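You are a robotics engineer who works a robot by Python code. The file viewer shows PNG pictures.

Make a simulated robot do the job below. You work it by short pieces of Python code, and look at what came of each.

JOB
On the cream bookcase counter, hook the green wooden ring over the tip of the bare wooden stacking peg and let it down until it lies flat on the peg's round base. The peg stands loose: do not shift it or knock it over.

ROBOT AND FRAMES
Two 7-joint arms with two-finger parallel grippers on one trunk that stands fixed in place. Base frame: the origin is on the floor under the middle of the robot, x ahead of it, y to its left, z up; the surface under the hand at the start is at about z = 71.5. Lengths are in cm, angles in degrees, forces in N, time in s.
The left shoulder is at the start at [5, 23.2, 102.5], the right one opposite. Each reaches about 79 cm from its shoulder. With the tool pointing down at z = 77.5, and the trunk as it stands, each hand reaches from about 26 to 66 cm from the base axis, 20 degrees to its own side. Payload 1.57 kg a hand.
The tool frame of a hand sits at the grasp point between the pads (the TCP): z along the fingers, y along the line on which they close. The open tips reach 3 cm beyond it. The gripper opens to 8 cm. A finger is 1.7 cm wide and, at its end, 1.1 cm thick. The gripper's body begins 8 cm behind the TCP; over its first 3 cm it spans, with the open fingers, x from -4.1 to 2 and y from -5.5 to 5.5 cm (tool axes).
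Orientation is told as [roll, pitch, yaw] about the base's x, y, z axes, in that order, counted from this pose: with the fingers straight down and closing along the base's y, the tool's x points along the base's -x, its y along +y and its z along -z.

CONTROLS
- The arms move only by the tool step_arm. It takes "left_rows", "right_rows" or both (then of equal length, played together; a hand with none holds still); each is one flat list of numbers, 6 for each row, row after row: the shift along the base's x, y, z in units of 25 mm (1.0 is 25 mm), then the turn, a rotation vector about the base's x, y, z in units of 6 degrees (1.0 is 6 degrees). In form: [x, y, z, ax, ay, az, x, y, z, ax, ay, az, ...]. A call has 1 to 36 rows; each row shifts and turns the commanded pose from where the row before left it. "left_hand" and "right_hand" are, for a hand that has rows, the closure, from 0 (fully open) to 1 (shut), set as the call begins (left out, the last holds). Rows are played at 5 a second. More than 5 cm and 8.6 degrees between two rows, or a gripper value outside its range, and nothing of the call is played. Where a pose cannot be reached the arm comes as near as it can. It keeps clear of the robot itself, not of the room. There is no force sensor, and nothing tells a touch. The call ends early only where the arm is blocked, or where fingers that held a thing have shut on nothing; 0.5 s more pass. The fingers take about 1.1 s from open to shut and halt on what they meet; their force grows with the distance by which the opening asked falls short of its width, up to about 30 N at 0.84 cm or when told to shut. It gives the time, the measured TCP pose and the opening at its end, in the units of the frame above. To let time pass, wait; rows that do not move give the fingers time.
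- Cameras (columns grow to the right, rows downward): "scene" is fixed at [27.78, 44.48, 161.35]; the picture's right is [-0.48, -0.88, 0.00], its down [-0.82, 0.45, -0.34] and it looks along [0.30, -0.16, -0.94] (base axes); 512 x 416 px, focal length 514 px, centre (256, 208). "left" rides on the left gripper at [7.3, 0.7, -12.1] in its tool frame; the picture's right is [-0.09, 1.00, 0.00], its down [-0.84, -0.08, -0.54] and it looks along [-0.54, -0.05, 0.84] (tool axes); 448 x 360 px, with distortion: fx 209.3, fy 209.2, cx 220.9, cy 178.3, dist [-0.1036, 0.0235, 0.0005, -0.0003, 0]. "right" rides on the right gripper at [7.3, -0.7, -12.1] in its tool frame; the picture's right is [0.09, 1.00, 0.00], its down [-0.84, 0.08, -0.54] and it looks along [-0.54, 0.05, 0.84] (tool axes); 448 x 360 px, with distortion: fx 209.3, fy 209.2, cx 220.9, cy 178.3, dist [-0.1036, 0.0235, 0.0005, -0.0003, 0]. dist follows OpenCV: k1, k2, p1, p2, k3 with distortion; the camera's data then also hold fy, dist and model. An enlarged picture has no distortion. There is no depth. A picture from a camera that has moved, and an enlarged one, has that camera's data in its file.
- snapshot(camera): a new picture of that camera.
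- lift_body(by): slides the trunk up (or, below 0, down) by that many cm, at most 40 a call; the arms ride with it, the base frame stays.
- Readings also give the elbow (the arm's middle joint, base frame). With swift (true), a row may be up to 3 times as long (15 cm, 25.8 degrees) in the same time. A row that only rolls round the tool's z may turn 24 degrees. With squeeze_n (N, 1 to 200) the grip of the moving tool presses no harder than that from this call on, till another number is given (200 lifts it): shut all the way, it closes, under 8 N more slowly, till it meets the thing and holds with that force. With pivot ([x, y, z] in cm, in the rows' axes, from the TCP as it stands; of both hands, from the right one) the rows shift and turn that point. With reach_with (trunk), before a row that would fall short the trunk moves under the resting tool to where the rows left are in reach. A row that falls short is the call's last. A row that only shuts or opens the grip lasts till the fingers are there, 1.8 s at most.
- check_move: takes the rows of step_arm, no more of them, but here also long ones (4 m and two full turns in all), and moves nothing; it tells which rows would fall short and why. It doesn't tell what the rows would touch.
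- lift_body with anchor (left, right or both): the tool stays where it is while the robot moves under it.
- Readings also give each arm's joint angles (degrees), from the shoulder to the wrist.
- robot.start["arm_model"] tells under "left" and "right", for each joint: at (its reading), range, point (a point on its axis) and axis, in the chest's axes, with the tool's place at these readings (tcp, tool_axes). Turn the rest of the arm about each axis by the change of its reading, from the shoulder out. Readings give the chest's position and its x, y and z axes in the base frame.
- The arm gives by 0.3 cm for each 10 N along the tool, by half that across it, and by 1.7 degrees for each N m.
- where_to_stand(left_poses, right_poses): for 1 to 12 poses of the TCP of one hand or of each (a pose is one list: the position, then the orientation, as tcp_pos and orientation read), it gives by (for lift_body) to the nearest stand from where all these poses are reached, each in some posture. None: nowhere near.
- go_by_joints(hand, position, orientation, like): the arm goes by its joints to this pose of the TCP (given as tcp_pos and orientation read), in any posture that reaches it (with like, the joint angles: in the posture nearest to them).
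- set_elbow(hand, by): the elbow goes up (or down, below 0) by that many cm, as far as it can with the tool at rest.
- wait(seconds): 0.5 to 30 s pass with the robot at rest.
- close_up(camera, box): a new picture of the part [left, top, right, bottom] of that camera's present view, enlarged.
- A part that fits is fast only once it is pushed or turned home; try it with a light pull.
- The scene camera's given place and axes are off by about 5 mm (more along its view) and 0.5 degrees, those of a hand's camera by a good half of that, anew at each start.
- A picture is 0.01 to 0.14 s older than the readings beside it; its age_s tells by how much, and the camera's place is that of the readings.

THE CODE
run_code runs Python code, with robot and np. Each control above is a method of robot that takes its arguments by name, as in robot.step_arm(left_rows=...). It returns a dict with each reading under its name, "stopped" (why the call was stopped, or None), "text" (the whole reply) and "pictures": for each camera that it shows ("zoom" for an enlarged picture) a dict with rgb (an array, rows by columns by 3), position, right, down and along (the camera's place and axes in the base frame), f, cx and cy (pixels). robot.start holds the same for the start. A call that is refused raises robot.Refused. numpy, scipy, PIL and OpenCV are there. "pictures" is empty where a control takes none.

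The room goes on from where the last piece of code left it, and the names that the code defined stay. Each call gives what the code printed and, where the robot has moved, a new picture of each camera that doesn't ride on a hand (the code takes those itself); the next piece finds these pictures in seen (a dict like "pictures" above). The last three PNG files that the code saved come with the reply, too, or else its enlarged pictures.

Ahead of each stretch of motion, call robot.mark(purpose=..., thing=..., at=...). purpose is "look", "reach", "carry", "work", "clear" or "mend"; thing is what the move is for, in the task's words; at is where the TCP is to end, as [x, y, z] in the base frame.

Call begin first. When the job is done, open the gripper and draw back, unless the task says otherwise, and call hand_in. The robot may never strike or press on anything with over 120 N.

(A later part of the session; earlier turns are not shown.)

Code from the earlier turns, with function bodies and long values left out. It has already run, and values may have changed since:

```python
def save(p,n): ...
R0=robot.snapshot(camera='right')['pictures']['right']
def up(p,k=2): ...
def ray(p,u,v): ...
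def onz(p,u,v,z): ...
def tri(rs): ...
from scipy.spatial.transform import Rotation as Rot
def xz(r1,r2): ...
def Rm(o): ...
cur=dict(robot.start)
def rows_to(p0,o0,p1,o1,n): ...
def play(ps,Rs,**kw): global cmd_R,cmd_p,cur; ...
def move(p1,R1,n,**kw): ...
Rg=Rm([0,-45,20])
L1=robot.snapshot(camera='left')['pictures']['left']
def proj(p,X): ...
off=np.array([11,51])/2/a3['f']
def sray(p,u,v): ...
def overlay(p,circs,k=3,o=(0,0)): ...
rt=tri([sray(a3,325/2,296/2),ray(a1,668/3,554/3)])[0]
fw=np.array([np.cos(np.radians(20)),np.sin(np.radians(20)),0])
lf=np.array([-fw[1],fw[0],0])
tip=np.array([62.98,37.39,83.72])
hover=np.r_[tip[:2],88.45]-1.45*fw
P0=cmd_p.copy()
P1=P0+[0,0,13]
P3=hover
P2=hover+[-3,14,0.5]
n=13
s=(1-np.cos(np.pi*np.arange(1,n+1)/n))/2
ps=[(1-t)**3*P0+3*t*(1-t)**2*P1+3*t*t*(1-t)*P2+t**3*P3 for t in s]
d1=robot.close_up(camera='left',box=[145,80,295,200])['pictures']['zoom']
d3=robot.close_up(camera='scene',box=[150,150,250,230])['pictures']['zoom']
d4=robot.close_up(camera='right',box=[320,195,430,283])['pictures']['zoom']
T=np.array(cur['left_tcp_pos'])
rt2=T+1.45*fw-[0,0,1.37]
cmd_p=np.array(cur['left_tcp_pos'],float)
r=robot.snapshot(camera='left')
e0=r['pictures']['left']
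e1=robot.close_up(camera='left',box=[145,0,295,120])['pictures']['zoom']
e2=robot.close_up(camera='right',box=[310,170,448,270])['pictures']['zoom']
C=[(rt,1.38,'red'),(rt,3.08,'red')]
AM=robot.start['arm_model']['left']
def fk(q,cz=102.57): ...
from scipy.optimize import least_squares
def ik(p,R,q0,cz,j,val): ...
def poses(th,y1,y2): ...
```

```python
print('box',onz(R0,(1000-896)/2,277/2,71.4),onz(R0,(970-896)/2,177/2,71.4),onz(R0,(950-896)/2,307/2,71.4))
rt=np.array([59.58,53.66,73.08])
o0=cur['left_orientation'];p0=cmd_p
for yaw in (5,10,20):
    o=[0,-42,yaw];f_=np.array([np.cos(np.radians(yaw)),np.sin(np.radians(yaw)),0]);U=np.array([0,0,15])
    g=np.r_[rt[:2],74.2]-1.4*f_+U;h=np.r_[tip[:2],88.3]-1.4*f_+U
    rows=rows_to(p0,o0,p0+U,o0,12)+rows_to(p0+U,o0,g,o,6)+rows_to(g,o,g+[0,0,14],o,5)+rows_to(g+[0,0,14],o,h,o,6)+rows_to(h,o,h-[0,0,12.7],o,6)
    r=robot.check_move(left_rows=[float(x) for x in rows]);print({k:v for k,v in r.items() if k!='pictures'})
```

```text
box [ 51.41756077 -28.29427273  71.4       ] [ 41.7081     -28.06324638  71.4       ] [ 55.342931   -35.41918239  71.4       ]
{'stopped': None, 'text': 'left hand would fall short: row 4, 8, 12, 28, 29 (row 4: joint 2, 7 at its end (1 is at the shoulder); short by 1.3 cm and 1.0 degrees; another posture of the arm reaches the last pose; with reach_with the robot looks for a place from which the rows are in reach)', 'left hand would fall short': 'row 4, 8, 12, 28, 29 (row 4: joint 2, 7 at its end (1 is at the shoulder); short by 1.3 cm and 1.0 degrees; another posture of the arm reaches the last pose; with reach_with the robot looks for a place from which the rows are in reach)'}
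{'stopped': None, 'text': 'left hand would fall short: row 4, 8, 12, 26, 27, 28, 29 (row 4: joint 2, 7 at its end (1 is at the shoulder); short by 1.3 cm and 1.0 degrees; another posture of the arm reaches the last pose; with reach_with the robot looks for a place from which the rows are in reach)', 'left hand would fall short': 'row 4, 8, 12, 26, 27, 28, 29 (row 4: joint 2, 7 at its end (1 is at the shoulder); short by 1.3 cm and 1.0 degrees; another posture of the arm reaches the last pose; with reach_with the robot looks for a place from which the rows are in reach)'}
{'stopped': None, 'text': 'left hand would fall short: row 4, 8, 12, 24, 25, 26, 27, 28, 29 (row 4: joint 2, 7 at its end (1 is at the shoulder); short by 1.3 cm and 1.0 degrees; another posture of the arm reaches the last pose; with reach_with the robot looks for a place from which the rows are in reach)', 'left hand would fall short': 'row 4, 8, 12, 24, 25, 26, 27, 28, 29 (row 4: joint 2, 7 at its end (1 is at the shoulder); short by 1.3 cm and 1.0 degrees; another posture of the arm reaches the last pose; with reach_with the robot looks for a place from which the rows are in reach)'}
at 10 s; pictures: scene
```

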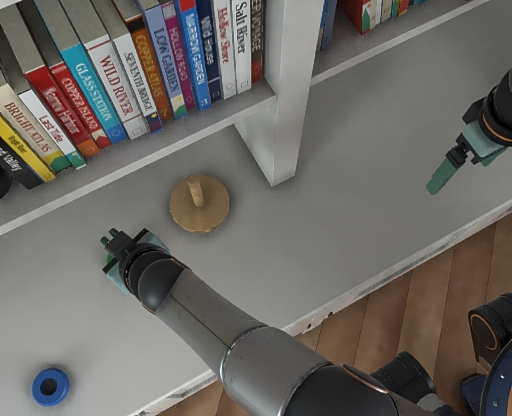

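```python
q0=np.array(cur['left_joint angles'])
def sweep(q1,cz=102.57):
    for k in np.linspace(0,1,9):
        p,R,pts=fk(q0+(q1-q0)*k,cz)
        print('    tip',(p+3*R[:,2]).round(1),'cam',(p+R@[7.3,.7,-12.1]).round(1),'wrist',pts[5].round(1),'elb',pts[3].round(1))
R=Rm([0,-42,20])
print('natural')
for p,Rr in poses(42,20,20):
    sline=''
    for j2 in (30,45,55):
        q,c=ik(p,Rr,np.array([50,j2,50,80,0,-50,0.]),102.57,1,j2);sline+=str(q.round().astype(int))+(' ' if c<1e-3 else 'X ')+str(fk(q)[2][3].round())
    print(sline)
p=np.array([54,51.5,85.])
for j2 in (45,60):
  for init in ([50,j2,50,80,60,-50,0.],[50,j2,50,80,-120,50,170.]):
    q,c=ik(p,R,np.array(init),102.57,1,j2);print(q.round(),c);sweep(q)
print('same branch')
p=np.array([54.5,51.8,93.])
q,c=ik(p,R,np.array([-55,117,40,77,85,-42,38.]),102.57,0,-48);print(q.round(),c);sweep(q)
```

```text
natural
[ 30  30  12  73  20 -68   0] [20. 38. 82.][ 30  45  -9  73  34 -61  15] [17. 44. 85.][ 35  55 -27  73  43 -54  25] [17. 47. 89.]
[ 46  30  15  79  15 -89  -4] [25. 38. 86.][ 44  45  -3  79  32 -82  11] [21. 44. 89.][ 47  55 -18  79  43 -76  19] [19. 47. 92.]
[ 48  30 -16  89  18 -92  28] [26. 37. 87.][ 58  45 -40  89  35 -85  44] [24. 43. 92.][ 85  55 -82  89  52 -70  59] [ 24.  46. 101.]
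[ 35  30 -18  85  15 -75  33] [22. 37. 83.][ 47  45 -46  85  29 -68  51] [22. 43. 89.][ 75  53 -90  85  42 -56  70]X [24. 46. 98.]
[ 29.  45.   6.  93.  32. -85.  14.] 6.419959202372038e-23
    tip [60.5 53.3 83.4] cam [45.3 48.7 88.9] wrist [ 44.5  47.8 100.4] elb [ 23.8  39.7 118.4]
    tip [60.8 58.9 90. ] cam [44.9 53.7 91.1] wrist [ 41.2  51.7 101.9] elb [ 18.6  44.6 117.8]
    tip [58.8 64.6 94.7] cam [43.6 57.8 92.4] wrist [ 38.4  54.4 102.1] elb [ 13.7  48.5 115.2]
    tip [55.3 69.6 96.5] cam [41.7 60.7 92.4] wrist [ 36.3  55.8 101.3] elb [  9.8  51.2 110.8]
    tip [52.  72.5 95.1] cam [39.9 61.6 91.1] wrist [ 35.4  56.  100.1] elb [  7.5  52.5 105.2]
    tip [50.1 72.5 91.3] cam [38.7 60.3 89.2] wrist [35.6 55.  99. ] elb [ 7.1 52.5 99.1]
    tip [50.4 69.  86.7] cam [38.6 57.  87.8] wrist [36.8 53.1 98.5] elb [ 8.8 51.  93.3]
    tip [52.7 62.  83.4] cam [39.5 52.5 87.7] wrist [38.7 50.2 98.9] elb [12.2 48.2 88.5]
    tip [55.9 52.2 82.8] cam [41.1 47.5 89.1] wrist [ 40.8  46.7 100.6] elb [16.8 44.2 85.4]
[  29.   45.    6.   93. -148.   85.  194.] 2.9062418346971777e-23
    tip [60.5 53.3 83.4] cam [45.3 48.7 88.9] wrist [ 44.5  47.8 100.4] elb [ 23.8  39.7 118.4]
    tip [56.6 54.5 83.7] cam [41.5 51.6 90.4] wrist [ 41.2  51.7 101.9] elb [ 18.6  44.6 117.8]
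    tip [53.2 55.  83.2] cam [38.1 53.6 90.6] wrist [ 38.4  54.4 102.1] elb [ 13.7  48.5 115.2]
    tip [50.7 55.  82.1] cam [35.8 54.8 89.8] wrist [ 36.3  55.8 101.3] elb [  9.8  51.2 110.8]
    tip [49.5 54.9 80.7] cam [34.7 55.2 88.6] wrist [ 35.4  55.9 100.1] elb [  7.5  52.5 105.2]
    tip [49.9 54.7 79.7] cam [35.  54.7 87.5] wrist [35.6 55.  99. ] elb [ 7.1 52.5 99.1]
    tip [51.5 54.3 79.6] cam [36.5 53.3 87. ] wrist [36.8 53.1 98.5] elb [ 8.8 51.  93.3]
    tip [53.8 53.5 80.6] cam [38.7 50.9 87.4] wrist [38.7 50.2 98.9] elb [12.2 48.2 88.5]
    tip [55.9 52.2 82.8] cam [41.1 47.5 89.1] wrist [ 40.8  46.7 100.6] elb [16.7 44.2 85.4]
[ 29.  60.  -9.  93.  44. -75.  27.] 1.0046416396684408e-21
    tip [60.5 53.3 83.4] cam [45.3 48.7 88.9] wrist [ 44.5  47.8 100.4] elb [ 23.8  39.7 118.4]
    tip [60.3 59.1 89.8] cam [44.6 53.6 91.4] wrist [ 41.2  51.7 102.3] elb [ 18.9  44.  118.3]
    tip [58.1 64.8 94.1] cam [43.  57.7 92.6] wrist [ 38.2  54.5 102.6] elb [ 14.3  47.5 116.6]
    tip [54.8 69.5 95.5] cam [41.  60.5 92.5] wrist [ 36.   56.  101.9] elb [ 10.5  50.2 113.2]
    tip [51.8 72.1 93.9] cam [39.2 61.3 91.2] wrist [ 35.   56.4 100.7] elb [  7.9  52.  108.7]
    tip [50.2 71.9 90.4] cam [38.3 60.1 89.3] wrist [35.1 55.5 99.4] elb [  7.   52.7 103.6]
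    tip [50.6 68.3 86.2] cam [38.4 56.9 87.8] wrist [36.4 53.5 98.6] elb [ 7.9 52.3 98.4]
    tip [52.9 61.6 83.3] cam [39.4 52.5 87.6] wrist [38.5 50.5 99. ] elb [10.4 50.9 93.9]
    tip [55.9 52.2 82.8] cam [41.1 47.5 89.1] wrist [ 40.8  46.7 100.6] elb [14.2 48.6 90.5]
[-216.   60.  189.   93. -105.   29.  239.] 2.935724015236246e-27
    tip [60.5 53.3 83.4] cam [45.3 48.7 88.9] wrist [ 44.5  47.8 100.4] elb [ 23.8  39.7 118.4]
    tip [57.1 39.4 67.7] cam [42.9 39.1 76.7] wrist [44.2 42.4 87.7] elb [ 25.6  43.4 109.4]
    tip [52.2 31.9 60.8] cam [38.9 33.9 71. ] wrist [41.  40.3 80.3] elb [ 23.1  46.6 101.7]
    tip [48.7 32.7 58.8] cam [35.6 34.5 69.1] wrist [37.1 42.6 77.3] elb [17.8 49.3 97.2]
    tip [45.9 40.2 59.3] cam [32.7 39.9 69.8] wrist [32.9 48.  78. ] elb [11.7 51.4 96.8]
    tip [43.3 50.5 63.1] cam [30.3 47.3 73.3] wrist [29.8 54.  82.7] elb [  7.3  52.6 100.2]
    tip [43.2 58.6 70.3] cam [30.3 52.9 79.5] wrist [29.8 57.1 90.2] elb [  6.2  52.6 105.7]
    tip [47.8 60.  78.3] cam [34.3 53.6 85.9] wrist [34.1 54.9 97.4] elb [  9.2  51.2 110.9]
    tip [55.9 52.2 82.8] cam [41.1 47.5 89.1] wrist [ 40.8  46.7 100.6] elb [ 15.4  48.6 113.6]
same branch
[-48. 106.  50.  90.  75. -56.  40.] 6.70096362729155e-28
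    tip [60.5 53.3 83.4] cam [45.3 48.7 88.9] wrist [ 44.5  47.8 100.4] elb [ 23.8  39.7 118.4]
    tip [63.2 51.1 84.9] cam [47.2 47.3 88.3] wrist [44.7 46.6 99.5] elb [ 22.9  41.6 117.3]
    tip [64.8 50.5 86.9] cam [48.6 46.5 88.4] wrist [44.9 45.5 99.3] elb [ 21.9  43.4 116.1]
    tip [65.4 51.  88.7] cam [49.3 46.2 89.2] wrist [45.  44.8 99.8] elb [ 20.7  45.  114.8]
    tip [64.9 52.2 90. ] cam [49.2 46.2 90.3] wrist [ 44.9  44.3 100.8] elb [ 19.4  46.6 113.5]
    tip [63.5 53.3 90.6] cam [48.2 46.5 91.6] wrist [ 44.6  44.3 102.3] elb [ 18.   47.9 112.2]
    tip [61.5 53.9 90.6] cam [46.5 46.8 93.2] wrist [ 43.9  44.8 104.2] elb [ 16.5  49.2 110.8]
    tip [59.1 53.6 90.5] cam [44.2 47.2 95. ] wrist [ 42.8  45.7 106.4] elb [ 14.8  50.2 109.4]
    tip [56.4 52.5 90.8] cam [41.6 47.8 97.1] wrist [ 41.3  47.  108.6] elb [ 13.   51.1 108. ]
at 10 s; pictures: none, as the robot has not moved
```

```python
print('corner',onz(L1,755/2,355/2,71.4))
Rg=Rm([0,-42,20]);p=np.array([54.5,51.8,83.])
q,c=ik(p,Rg,np.array([29,45,6,93,32,-85,14.]),102.57,1,45);print(q.round(),c);sweep(q)
robot.mark(purpose='mend',thing='green wooden ring',at=[float(x) for x in p])
try:
    cur=robot.go_by_joints(hand='left',position=[float(x) for x in p],orientation=[0,-42,20],like=[float(x) for x in q]);print(cur['text'])
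    cmd_p=p.copy();cmd_R=Rg
    f1=robot.close_up(camera='left',box=[145,20,295,140])['pictures']['zoom']
    f3=robot.close_up(camera='scene',box=[75,220,175,300])['pictures']['zoom']
    C=[(rt,1.38,'red'),(rt,3.08,'red'),(rt-[0,0,1.75],3.08,'cyan')]
    overlay(f1,C).save('a.png');overlay(f3,C[:2],2,off).save('b.png')
except robot.Refused as e: print('refused',e)
```

```text
corner [ 86.81891387 117.50453531  71.4       ]
[ 27.  45.   5.  91.  32. -81.  14.] 2.454980222628099e-19
    tip [60.5 53.3 83.4] cam [45.3 48.7 88.9] wrist [ 44.5  47.8 100.4] elb [ 23.8  39.7 118.4]
    tip [60.7 59.  89.7] cam [44.8 53.8 91. ] wrist [ 41.2  51.8 101.8] elb [ 18.6  44.6 117.8]
    tip [58.6 64.8 94.2] cam [43.4 58.1 92.1] wrist [ 38.3  54.7 101.9] elb [ 13.7  48.5 115.1]
    tip [55.3 69.8 95.7] cam [41.5 61.1 91.9] wrist [ 36.2  56.2 100.9] elb [  9.8  51.2 110.7]
    tip [52.  72.8 94.1] cam [39.6 62.1 90.4] wrist [35.2 56.5 99.5] elb [  7.5  52.5 105.1]
    tip [50.1 72.9 90.1] cam [38.5 60.9 88.2] wrist [35.5 55.6 98. ] elb [ 7.1 52.5 99. ]
    tip [50.5 69.4 85.3] cam [38.6 57.6 86.5] wrist [36.8 53.6 97.1] elb [ 8.6 51.  93.2]
    tip [52.9 62.4 81.7] cam [39.7 53.  86. ] wrist [38.9 50.7 97.2] elb [11.8 48.2 88.3]
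    tip [56.4 52.5 80.8] cam [41.6 47.8 87.1] wrist [41.3 47.  98.6] elb [16.3 44.2 85.1]
t: 13.8
left_tcp_pos: [54.42, 51.74, 83.03]
left_orientation: [0.0, -42.1, 20.0]
left_grip_width: 0.01
left_joint angles: [27.0, 48.2, 1.8, 90.8, 34.9, -78.7, 17.0]
left_elbow: [15.58, 45.34, 86.08]
right_tcp_pos: [40.79, 5.06, 96.85]
right_orientation: [0.0, 0.1, 0.1]
right_grip_width: 8.0
right_joint angles: [101.7, -0.1, -74.4, 76.2, -81.9, 107.6, -100.8]
right_elbow: [33.78, -21.32, 109.15]
trunk travel left (down, up): [-19.4, 24.9]
chest position: [0.09, 0.02, 102.56]
chest axes: [[1.0, 0.0, 0.0], [0.0, 1.0, 0.0], [0.0, 0.0, 1.0]]
at 14 s; pictures: scene, a.png, b.png
```

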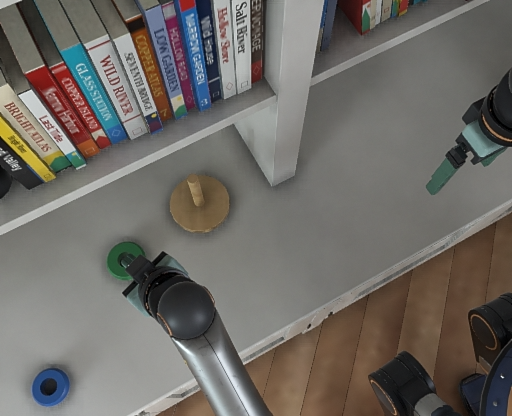

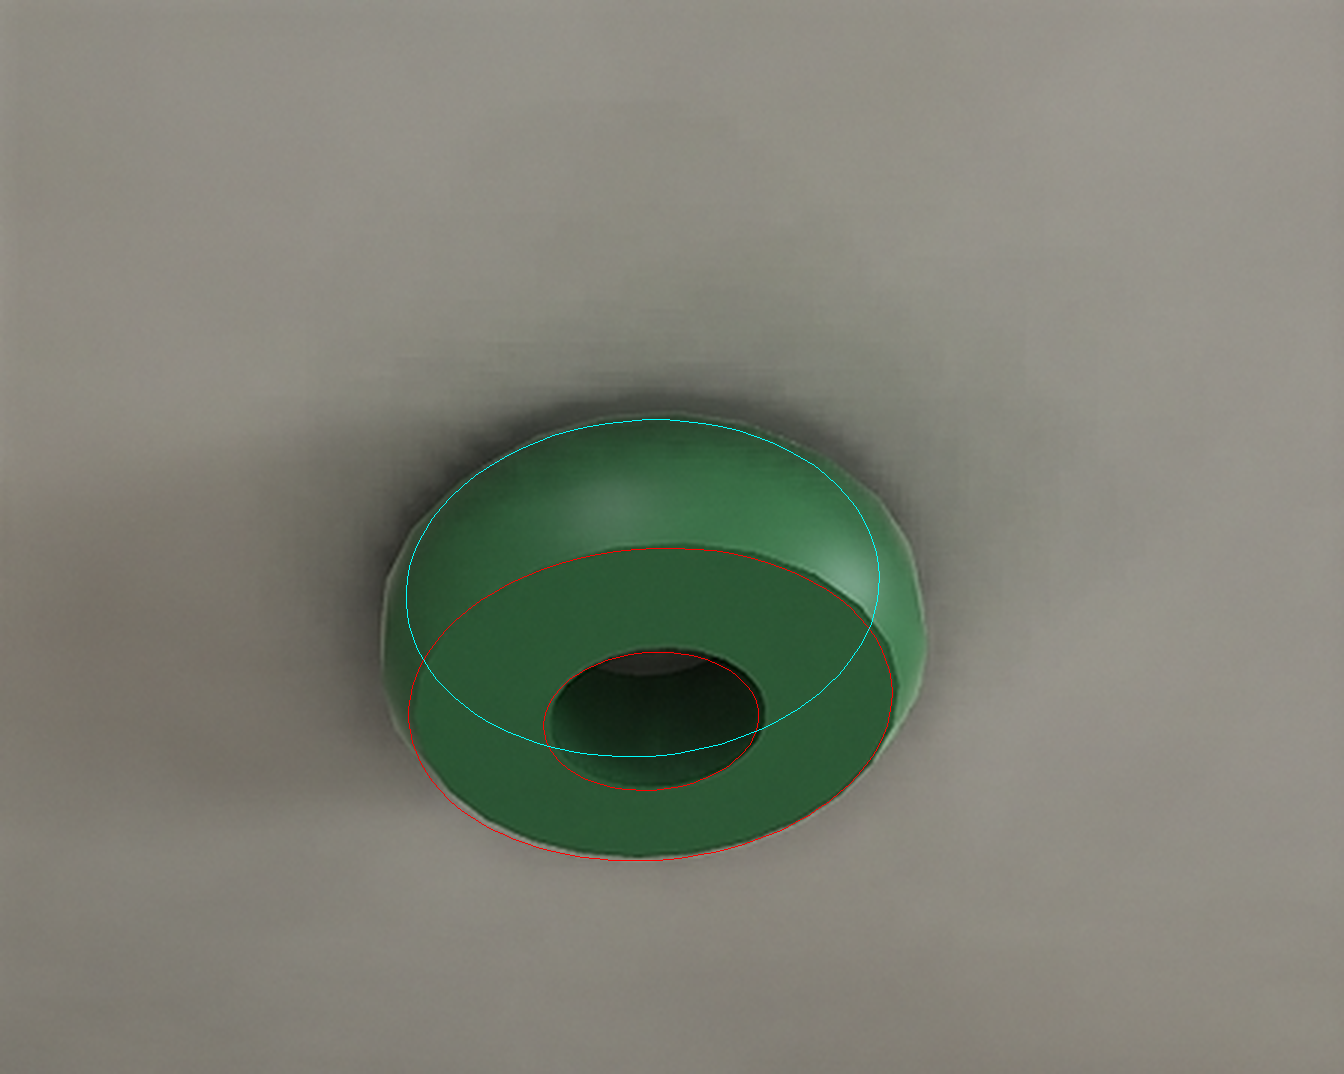

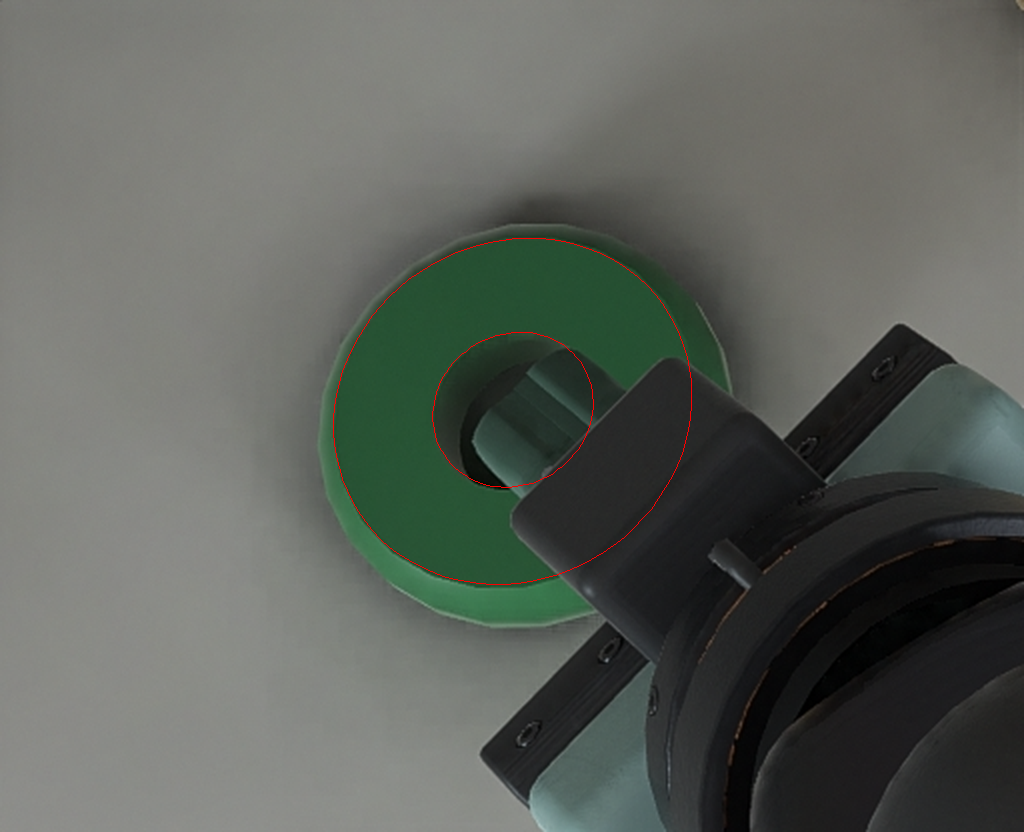

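```python
rt=np.array([59.55,53.68,73.05])
g=np.r_[rt[:2],74.15]-1.35*fw
o=[0,-42,20];h=np.r_[tip[:2],88.2]-1.35*fw
rows=rows_to(cmd_p,o,g,o,6)+rows_to(g,o,g+[0,-2,12],o,6)+rows_to(g+[0,-2,12],o,h,o,8)+rows_to(h,o,h-[0,0,12.7],o,10)+rows_to(h-[0,0,12.7],o,h-12*fw,o,5)
r=robot.check_move(left_rows=[float(x) for x in rows]);print(r['text'])
assert 'every row' in r['text']
robot.mark(purpose='mend',thing='green wooden ring',at=[float(x) for x in g])
move(g,Rg,10,left_hand=0.0,squeeze_n=200)
b1=robot.close_up(camera='left',box=[145,90,295,210])['pictures']['zoom']
b3=robot.close_up(camera='scene',box=[75,220,175,300])['pictures']['zoom']
b4=robot.close_up(camera='right',box=[375,170,445,226])['pictures']['zoom']
C=[(rt,1.38,'red'),(rt,3.08,'red'),(rt-[0,0,1.75],3.08,'cyan')]
overlay(b1,C).save('a.png');up(b3).save('b.png');up(b4,3).save('c.png')
```

```text
every row is in reach
{'stopped': None, 't': 16.1, 'left_tcp_pos': [58.23, 53.13, 74.33], 'left_orientation': [-0.1, -42.2, 19.8], 'left_grip_width': 7.97, 'left_joint angles': [29.5, 41.7, -3.3, 73.0, 30.7, -62.9, 11.7], 'left_elbow': [17.37, 42.86, 84.04], "left joints allow a turn about the tool's z of": [210.0, -270.0], 'chest position': [0.06, -0.0, 102.57]} cmd [58.28 53.22 74.15]
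at 16 s; pictures: scene, a.png, b.png, c.png
```

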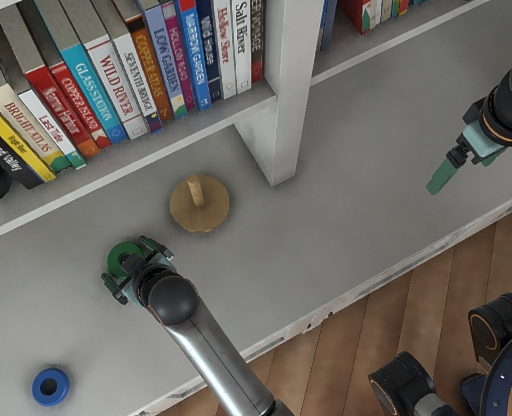

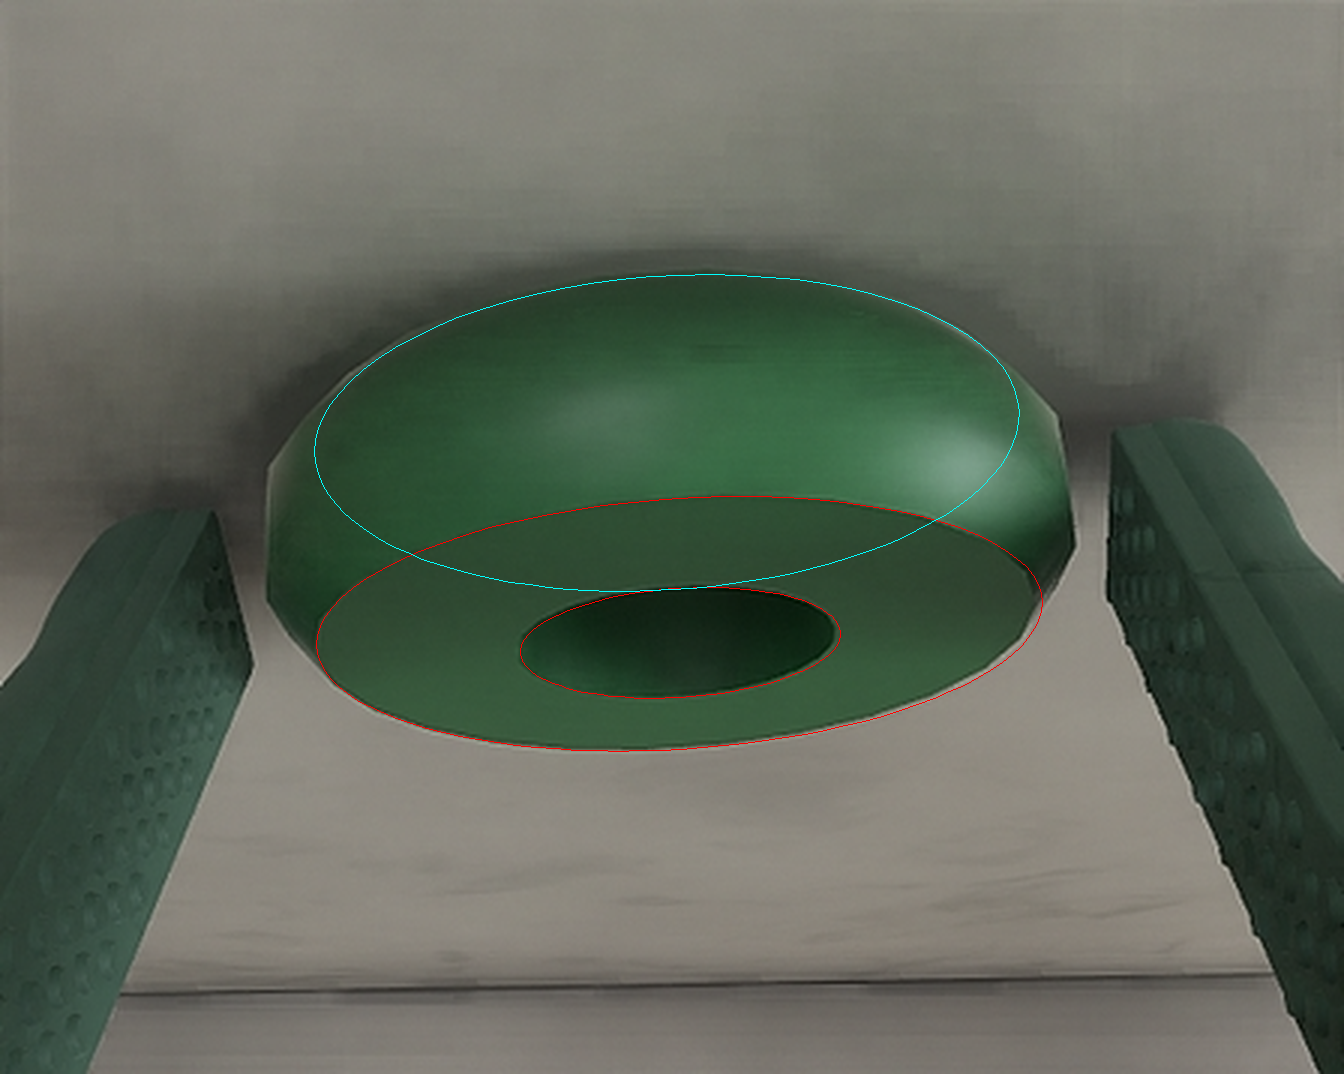

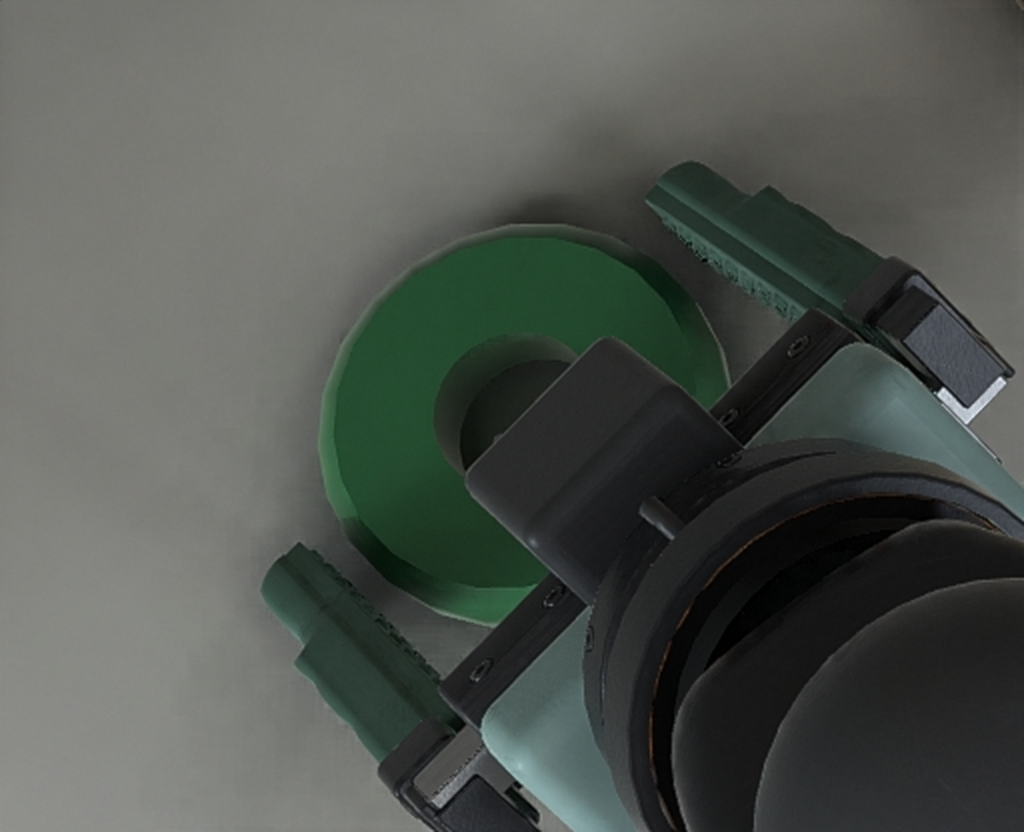

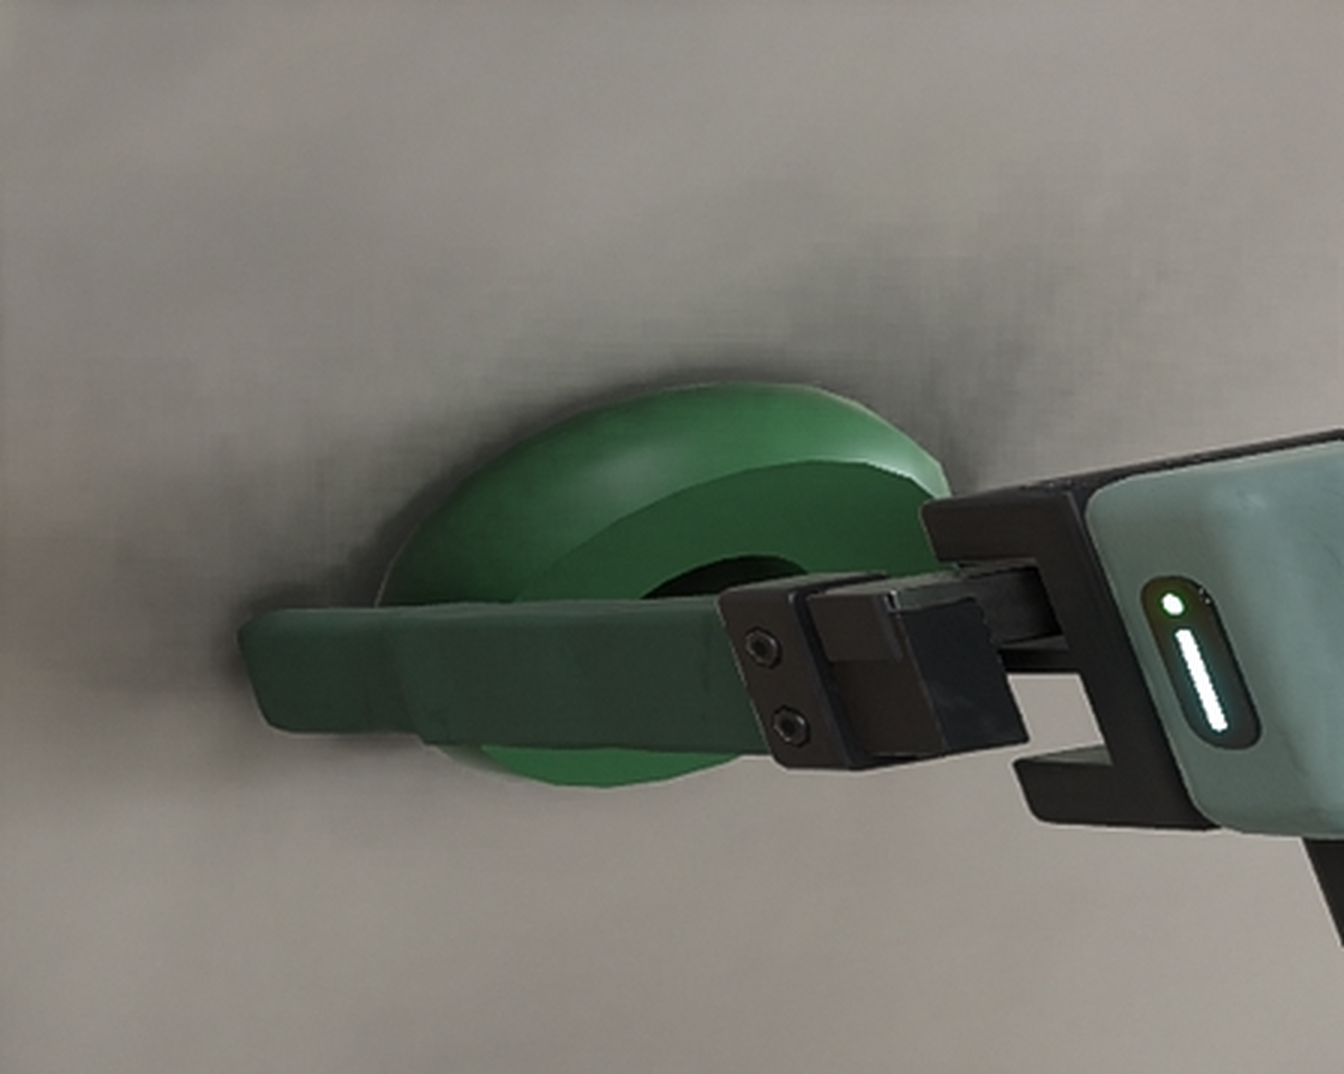

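```python
robot.mark(purpose='mend',thing='green wooden ring',at=[float(x) for x in cmd_p+0.1*fw])
move(cmd_p+np.array([0,0,-0.18])+0.1*fw+0.05*lf,Rg,1)
b1b=robot.close_up(camera='left',box=[145,90,295,210])['pictures']['zoom']
overlay(b1b,C).save('a.png');print(b1['position'],b1b['position'])
```

```text
{'stopped': None, 't': 16.4, 'left_tcp_pos': [58.27, 53.14, 74.32], 'left_orientation': [-0.1, -42.2, 19.9], 'left_grip_width': 7.97, 'left_joint angles': [29.6, 41.6, -3.4, 72.7, 30.7, -62.8, 11.6], 'left_elbow': [17.37, 42.86, 84.04], "left joints allow a turn about the tool's z of": [210.0, -270.0], 'chest position': [0.05, -0.02, 102.58]} cmd [58.36 53.3  73.97]
[45.42 49.27 78.35] [45.46 49.28 78.34]
at 16 s; pictures: scene, a.png
```

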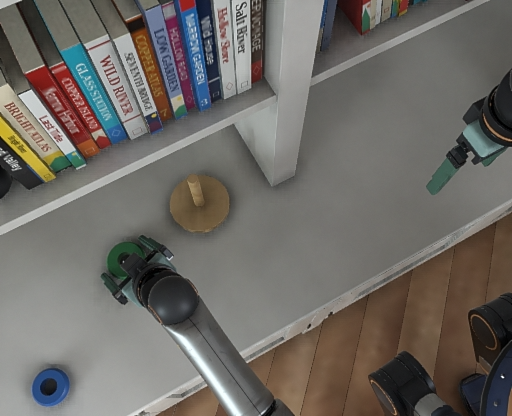

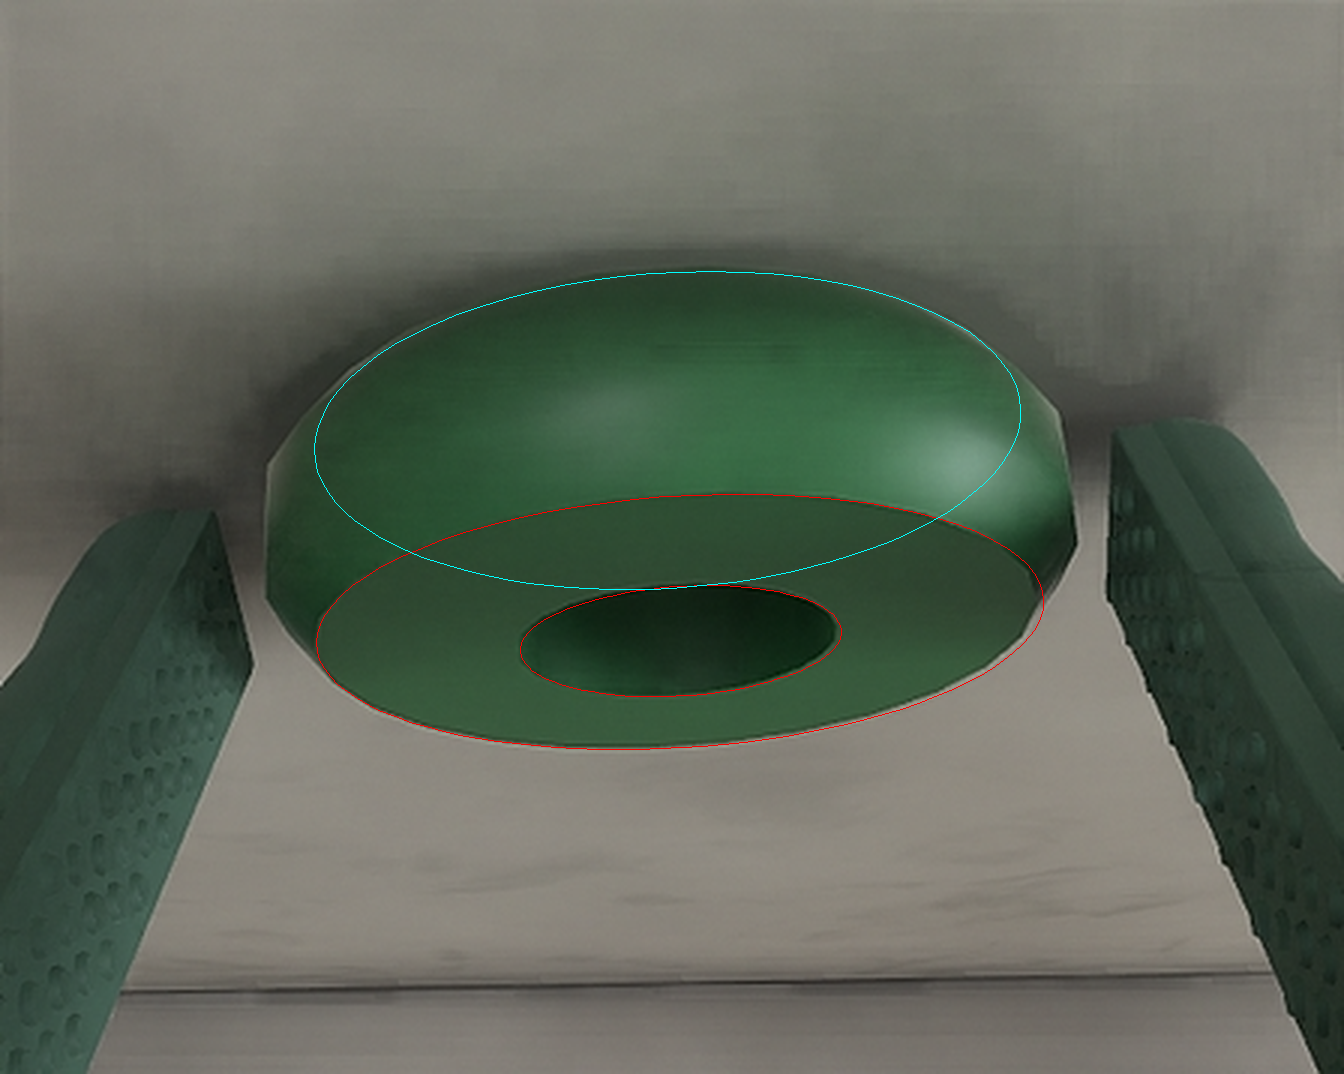

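```python
move(np.r_[cmd_p[:2],74.24],Rg,3,left_hand=1.0,squeeze_n=10)
c1b=robot.close_up(camera='left',box=[145,90,295,210])['pictures']['zoom']
Tg=np.array(cur['left_tcp_pos']);Rgm=Rm(cur['left_orientation'])
overlay(c1b,C).save('a.png')
if 6.5<cur['left_grip_width']<7.15:
    robot.mark(purpose='carry',thing='green wooden ring',at=[float(x) for x in h])
    move(cmd_p+[0,0,3],Rg,4)
    c2=robot.close_up(camera='left',box=[145,90,295,210])['pictures']['zoom']
    c2v=dict(c1b);c2v['rgb']=c2['rgb']
    overlay(c2v,C).save('b.png')
```

```text
{'stopped': None, 't': 18.7, 'left_tcp_pos': [58.14, 53.46, 74.25], 'left_orientation': [-0.1, -42.2, 19.9], 'left_grip_width': 6.79, 'left_joint angles': [29.4, 41.8, -3.2, 72.9, 30.8, -62.8, 11.6], 'left_elbow': [17.73, 42.59, 84.7], "left joints allow a turn about the tool's z of": [210.0, -270.0], 'chest position': [0.09, 0.02, 102.57]} cmd [58.36 53.3  74.24]
{'stopped': None, 't': 19.8, 'left_tcp_pos': [58.49, 53.47, 77.14], 'left_orientation': [-0.1, -42.2, 19.9], 'left_grip_width': 6.79, 'left_joint angles': [31.8, 43.1, -3.1, 74.9, 31.6, -67.0, 11.7], 'left_elbow': [17.98, 43.55, 85.24], "left joints allow a turn about the tool's z of": [210.0, -260.0], 'chest position': [0.09, 0.02, 102.57]} cmd [58.36 53.3  77.24]
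at 20 s; pictures: scene, a.png, b.png
```

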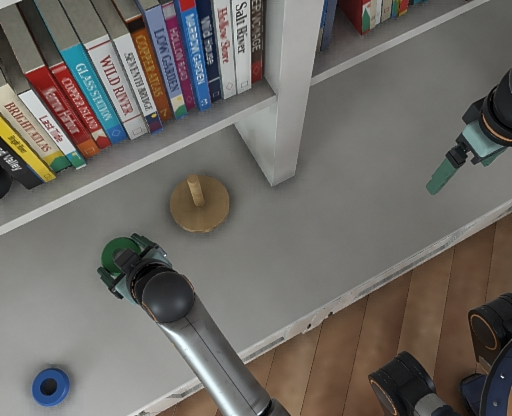

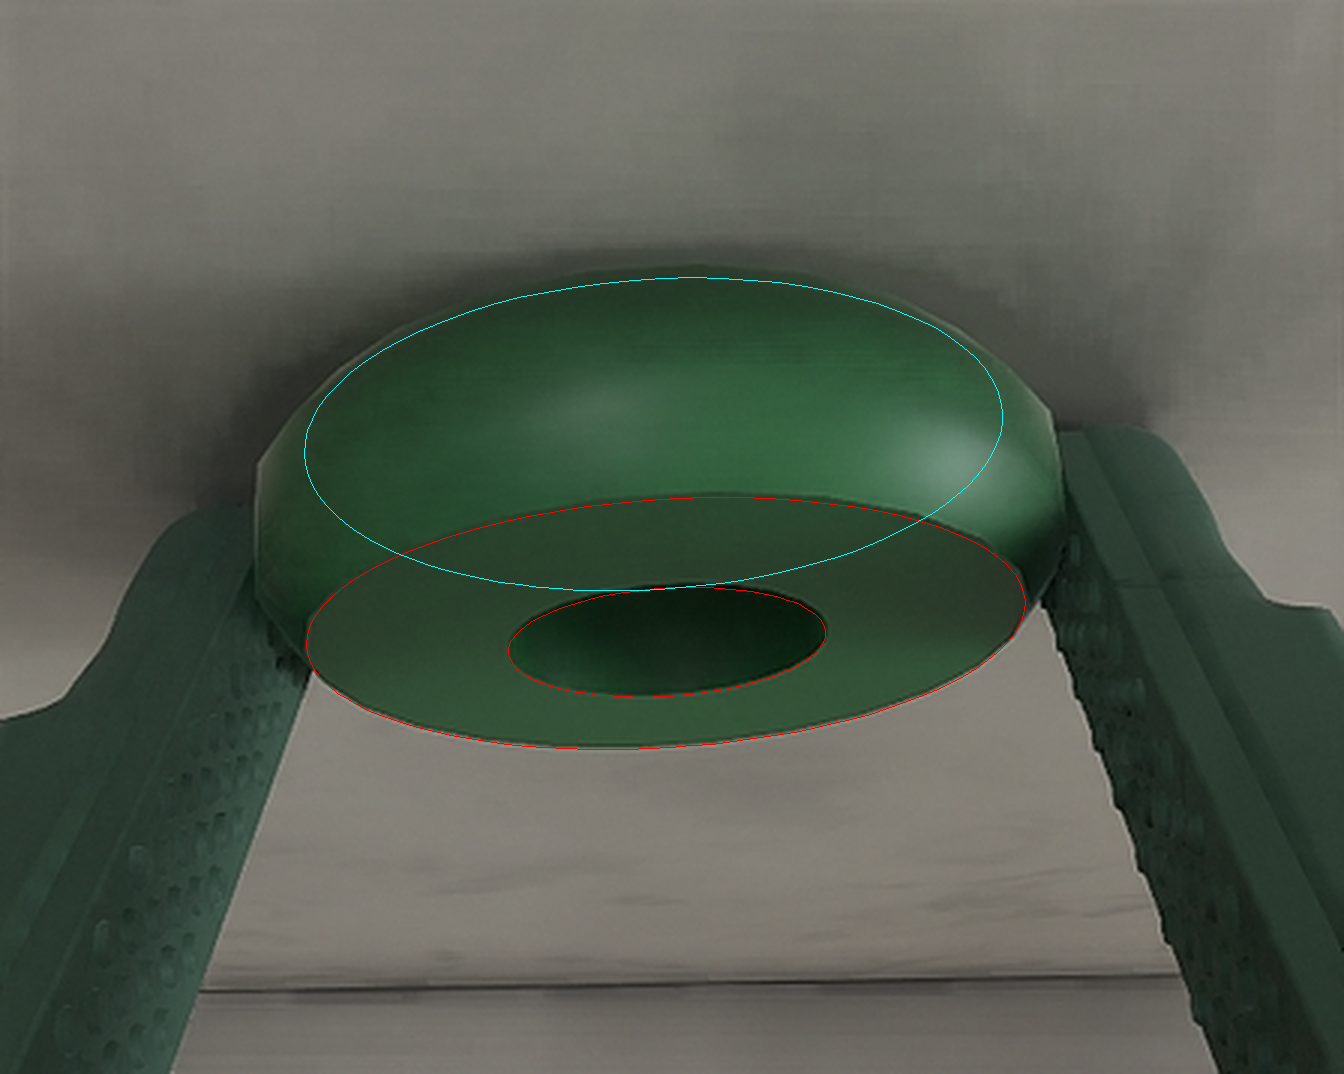

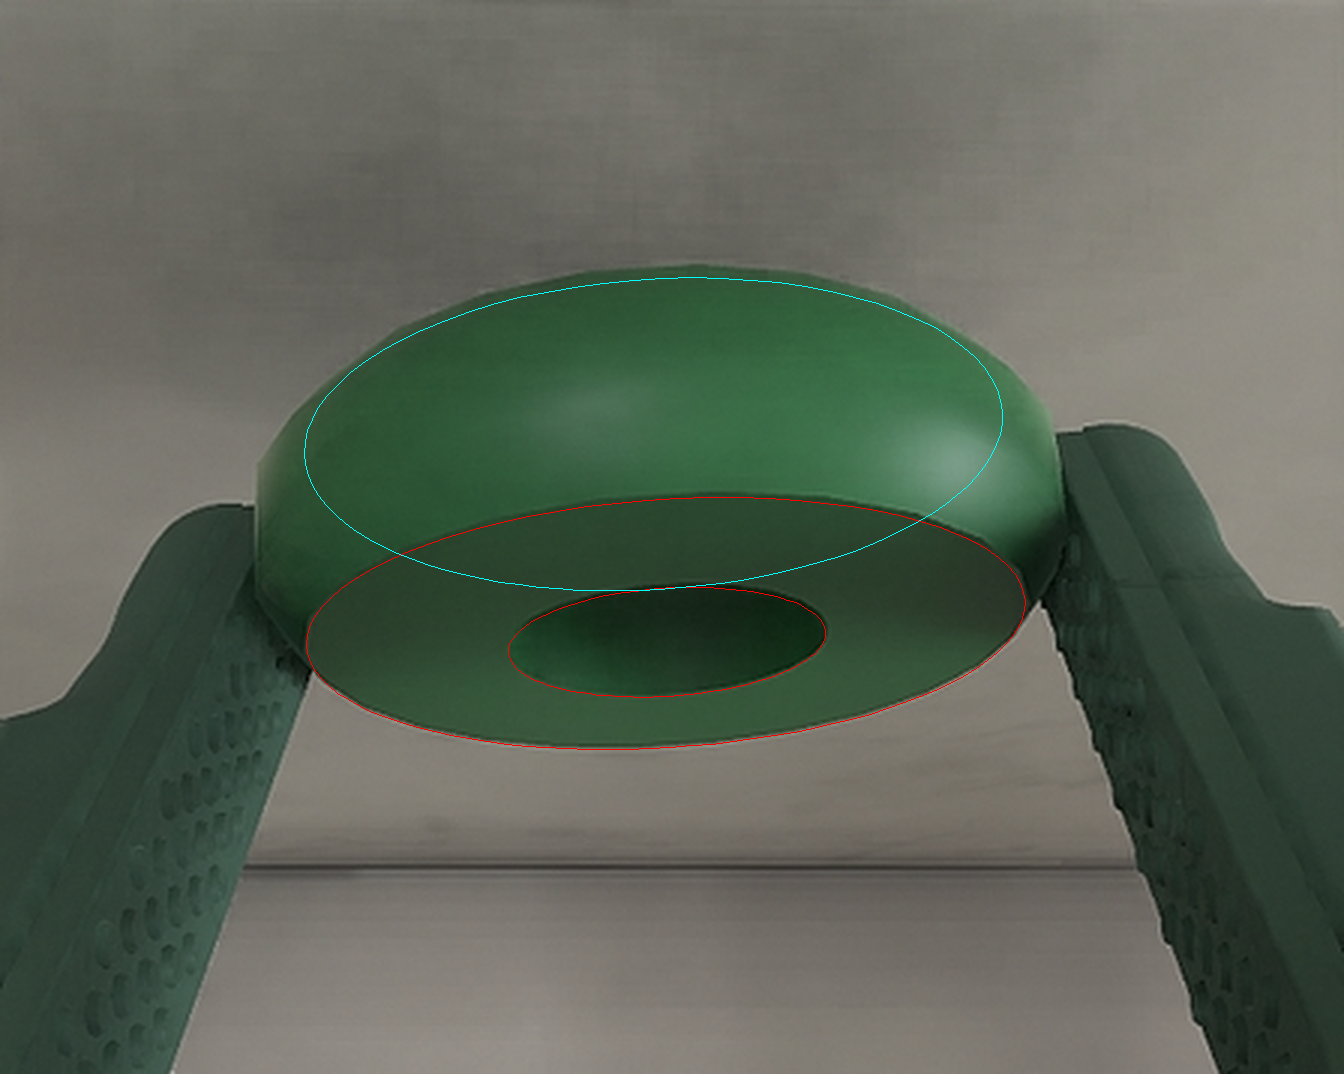

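```python
hover=np.r_[tip[:2],88.15]-1.38*fw
P0=cmd_p.copy();P1=P0+[0,-1,10];P3=hover;P2=hover+[-3,13,0.5]
n=13;s=(1-np.cos(np.pi*np.arange(1,n+1)/n))/2
ps=[(1-t)**3*P0+3*t*(1-t)**2*P1+3*t*t*(1-t)*P2+t**3*P3 for t in s]
assert all(p[2]>87.5 for p in ps if p[1]<43.5)
rows=np.c_[np.diff([P0]+ps,axis=0)/2.5,np.zeros((n,3))].ravel()
r=robot.check_move(left_rows=[float(x) for x in rows]);print(r['text']);assert 'every row' in r['text']
robot.mark(purpose='carry',thing='green wooden ring',at=[float(x) for x in hover])
play(ps,[Rg]*n)
def look():
    global d1,d3,d4,rt2
    d1=robot.close_up(camera='left',box=[130,50,310,195])['pictures']['zoom']
    d3=robot.close_up(camera='scene',box=[150,145,250,225])['pictures']['zoom']
    d4=robot.close_up(camera='right',box=[320,200,430,288])['pictures']['zoom']
    T=np.array(cur['left_tcp_pos']);rt2=T+1.38*fw-[0,0,1.25]
    C=[(rt2,1.38,'red'),(rt2,3.08,'red'),(rt2-[0,0,1.75],1.38,'cyan'),(tip,.87,'yellow')]
    overlay(d1,C).save('a.png');overlay(d3,C,2,off).save('b.png');overlay(d4,C,2).save('c.png')
look()
```

```text
every row is in reach
{'stopped': None, 't': 23.0, 'left_tcp_pos': [61.64, 36.84, 88.24], 'left_orientation': [-0.1, -42.2, 19.9], 'left_grip_width': 6.78, 'left_joint angles': [49.5, 31.0, -17.1, 88.6, 19.3, -92.1, 28.8], 'left_elbow': [25.39, 37.79, 87.49], "left joints allow a turn about the tool's z of": [230.0, -200.0], 'chest position': [0.09, 0.02, 102.57]} cmd [61.68 36.92 88.15]
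at 23 s; pictures: scene, a.png, b.png, c.png
```

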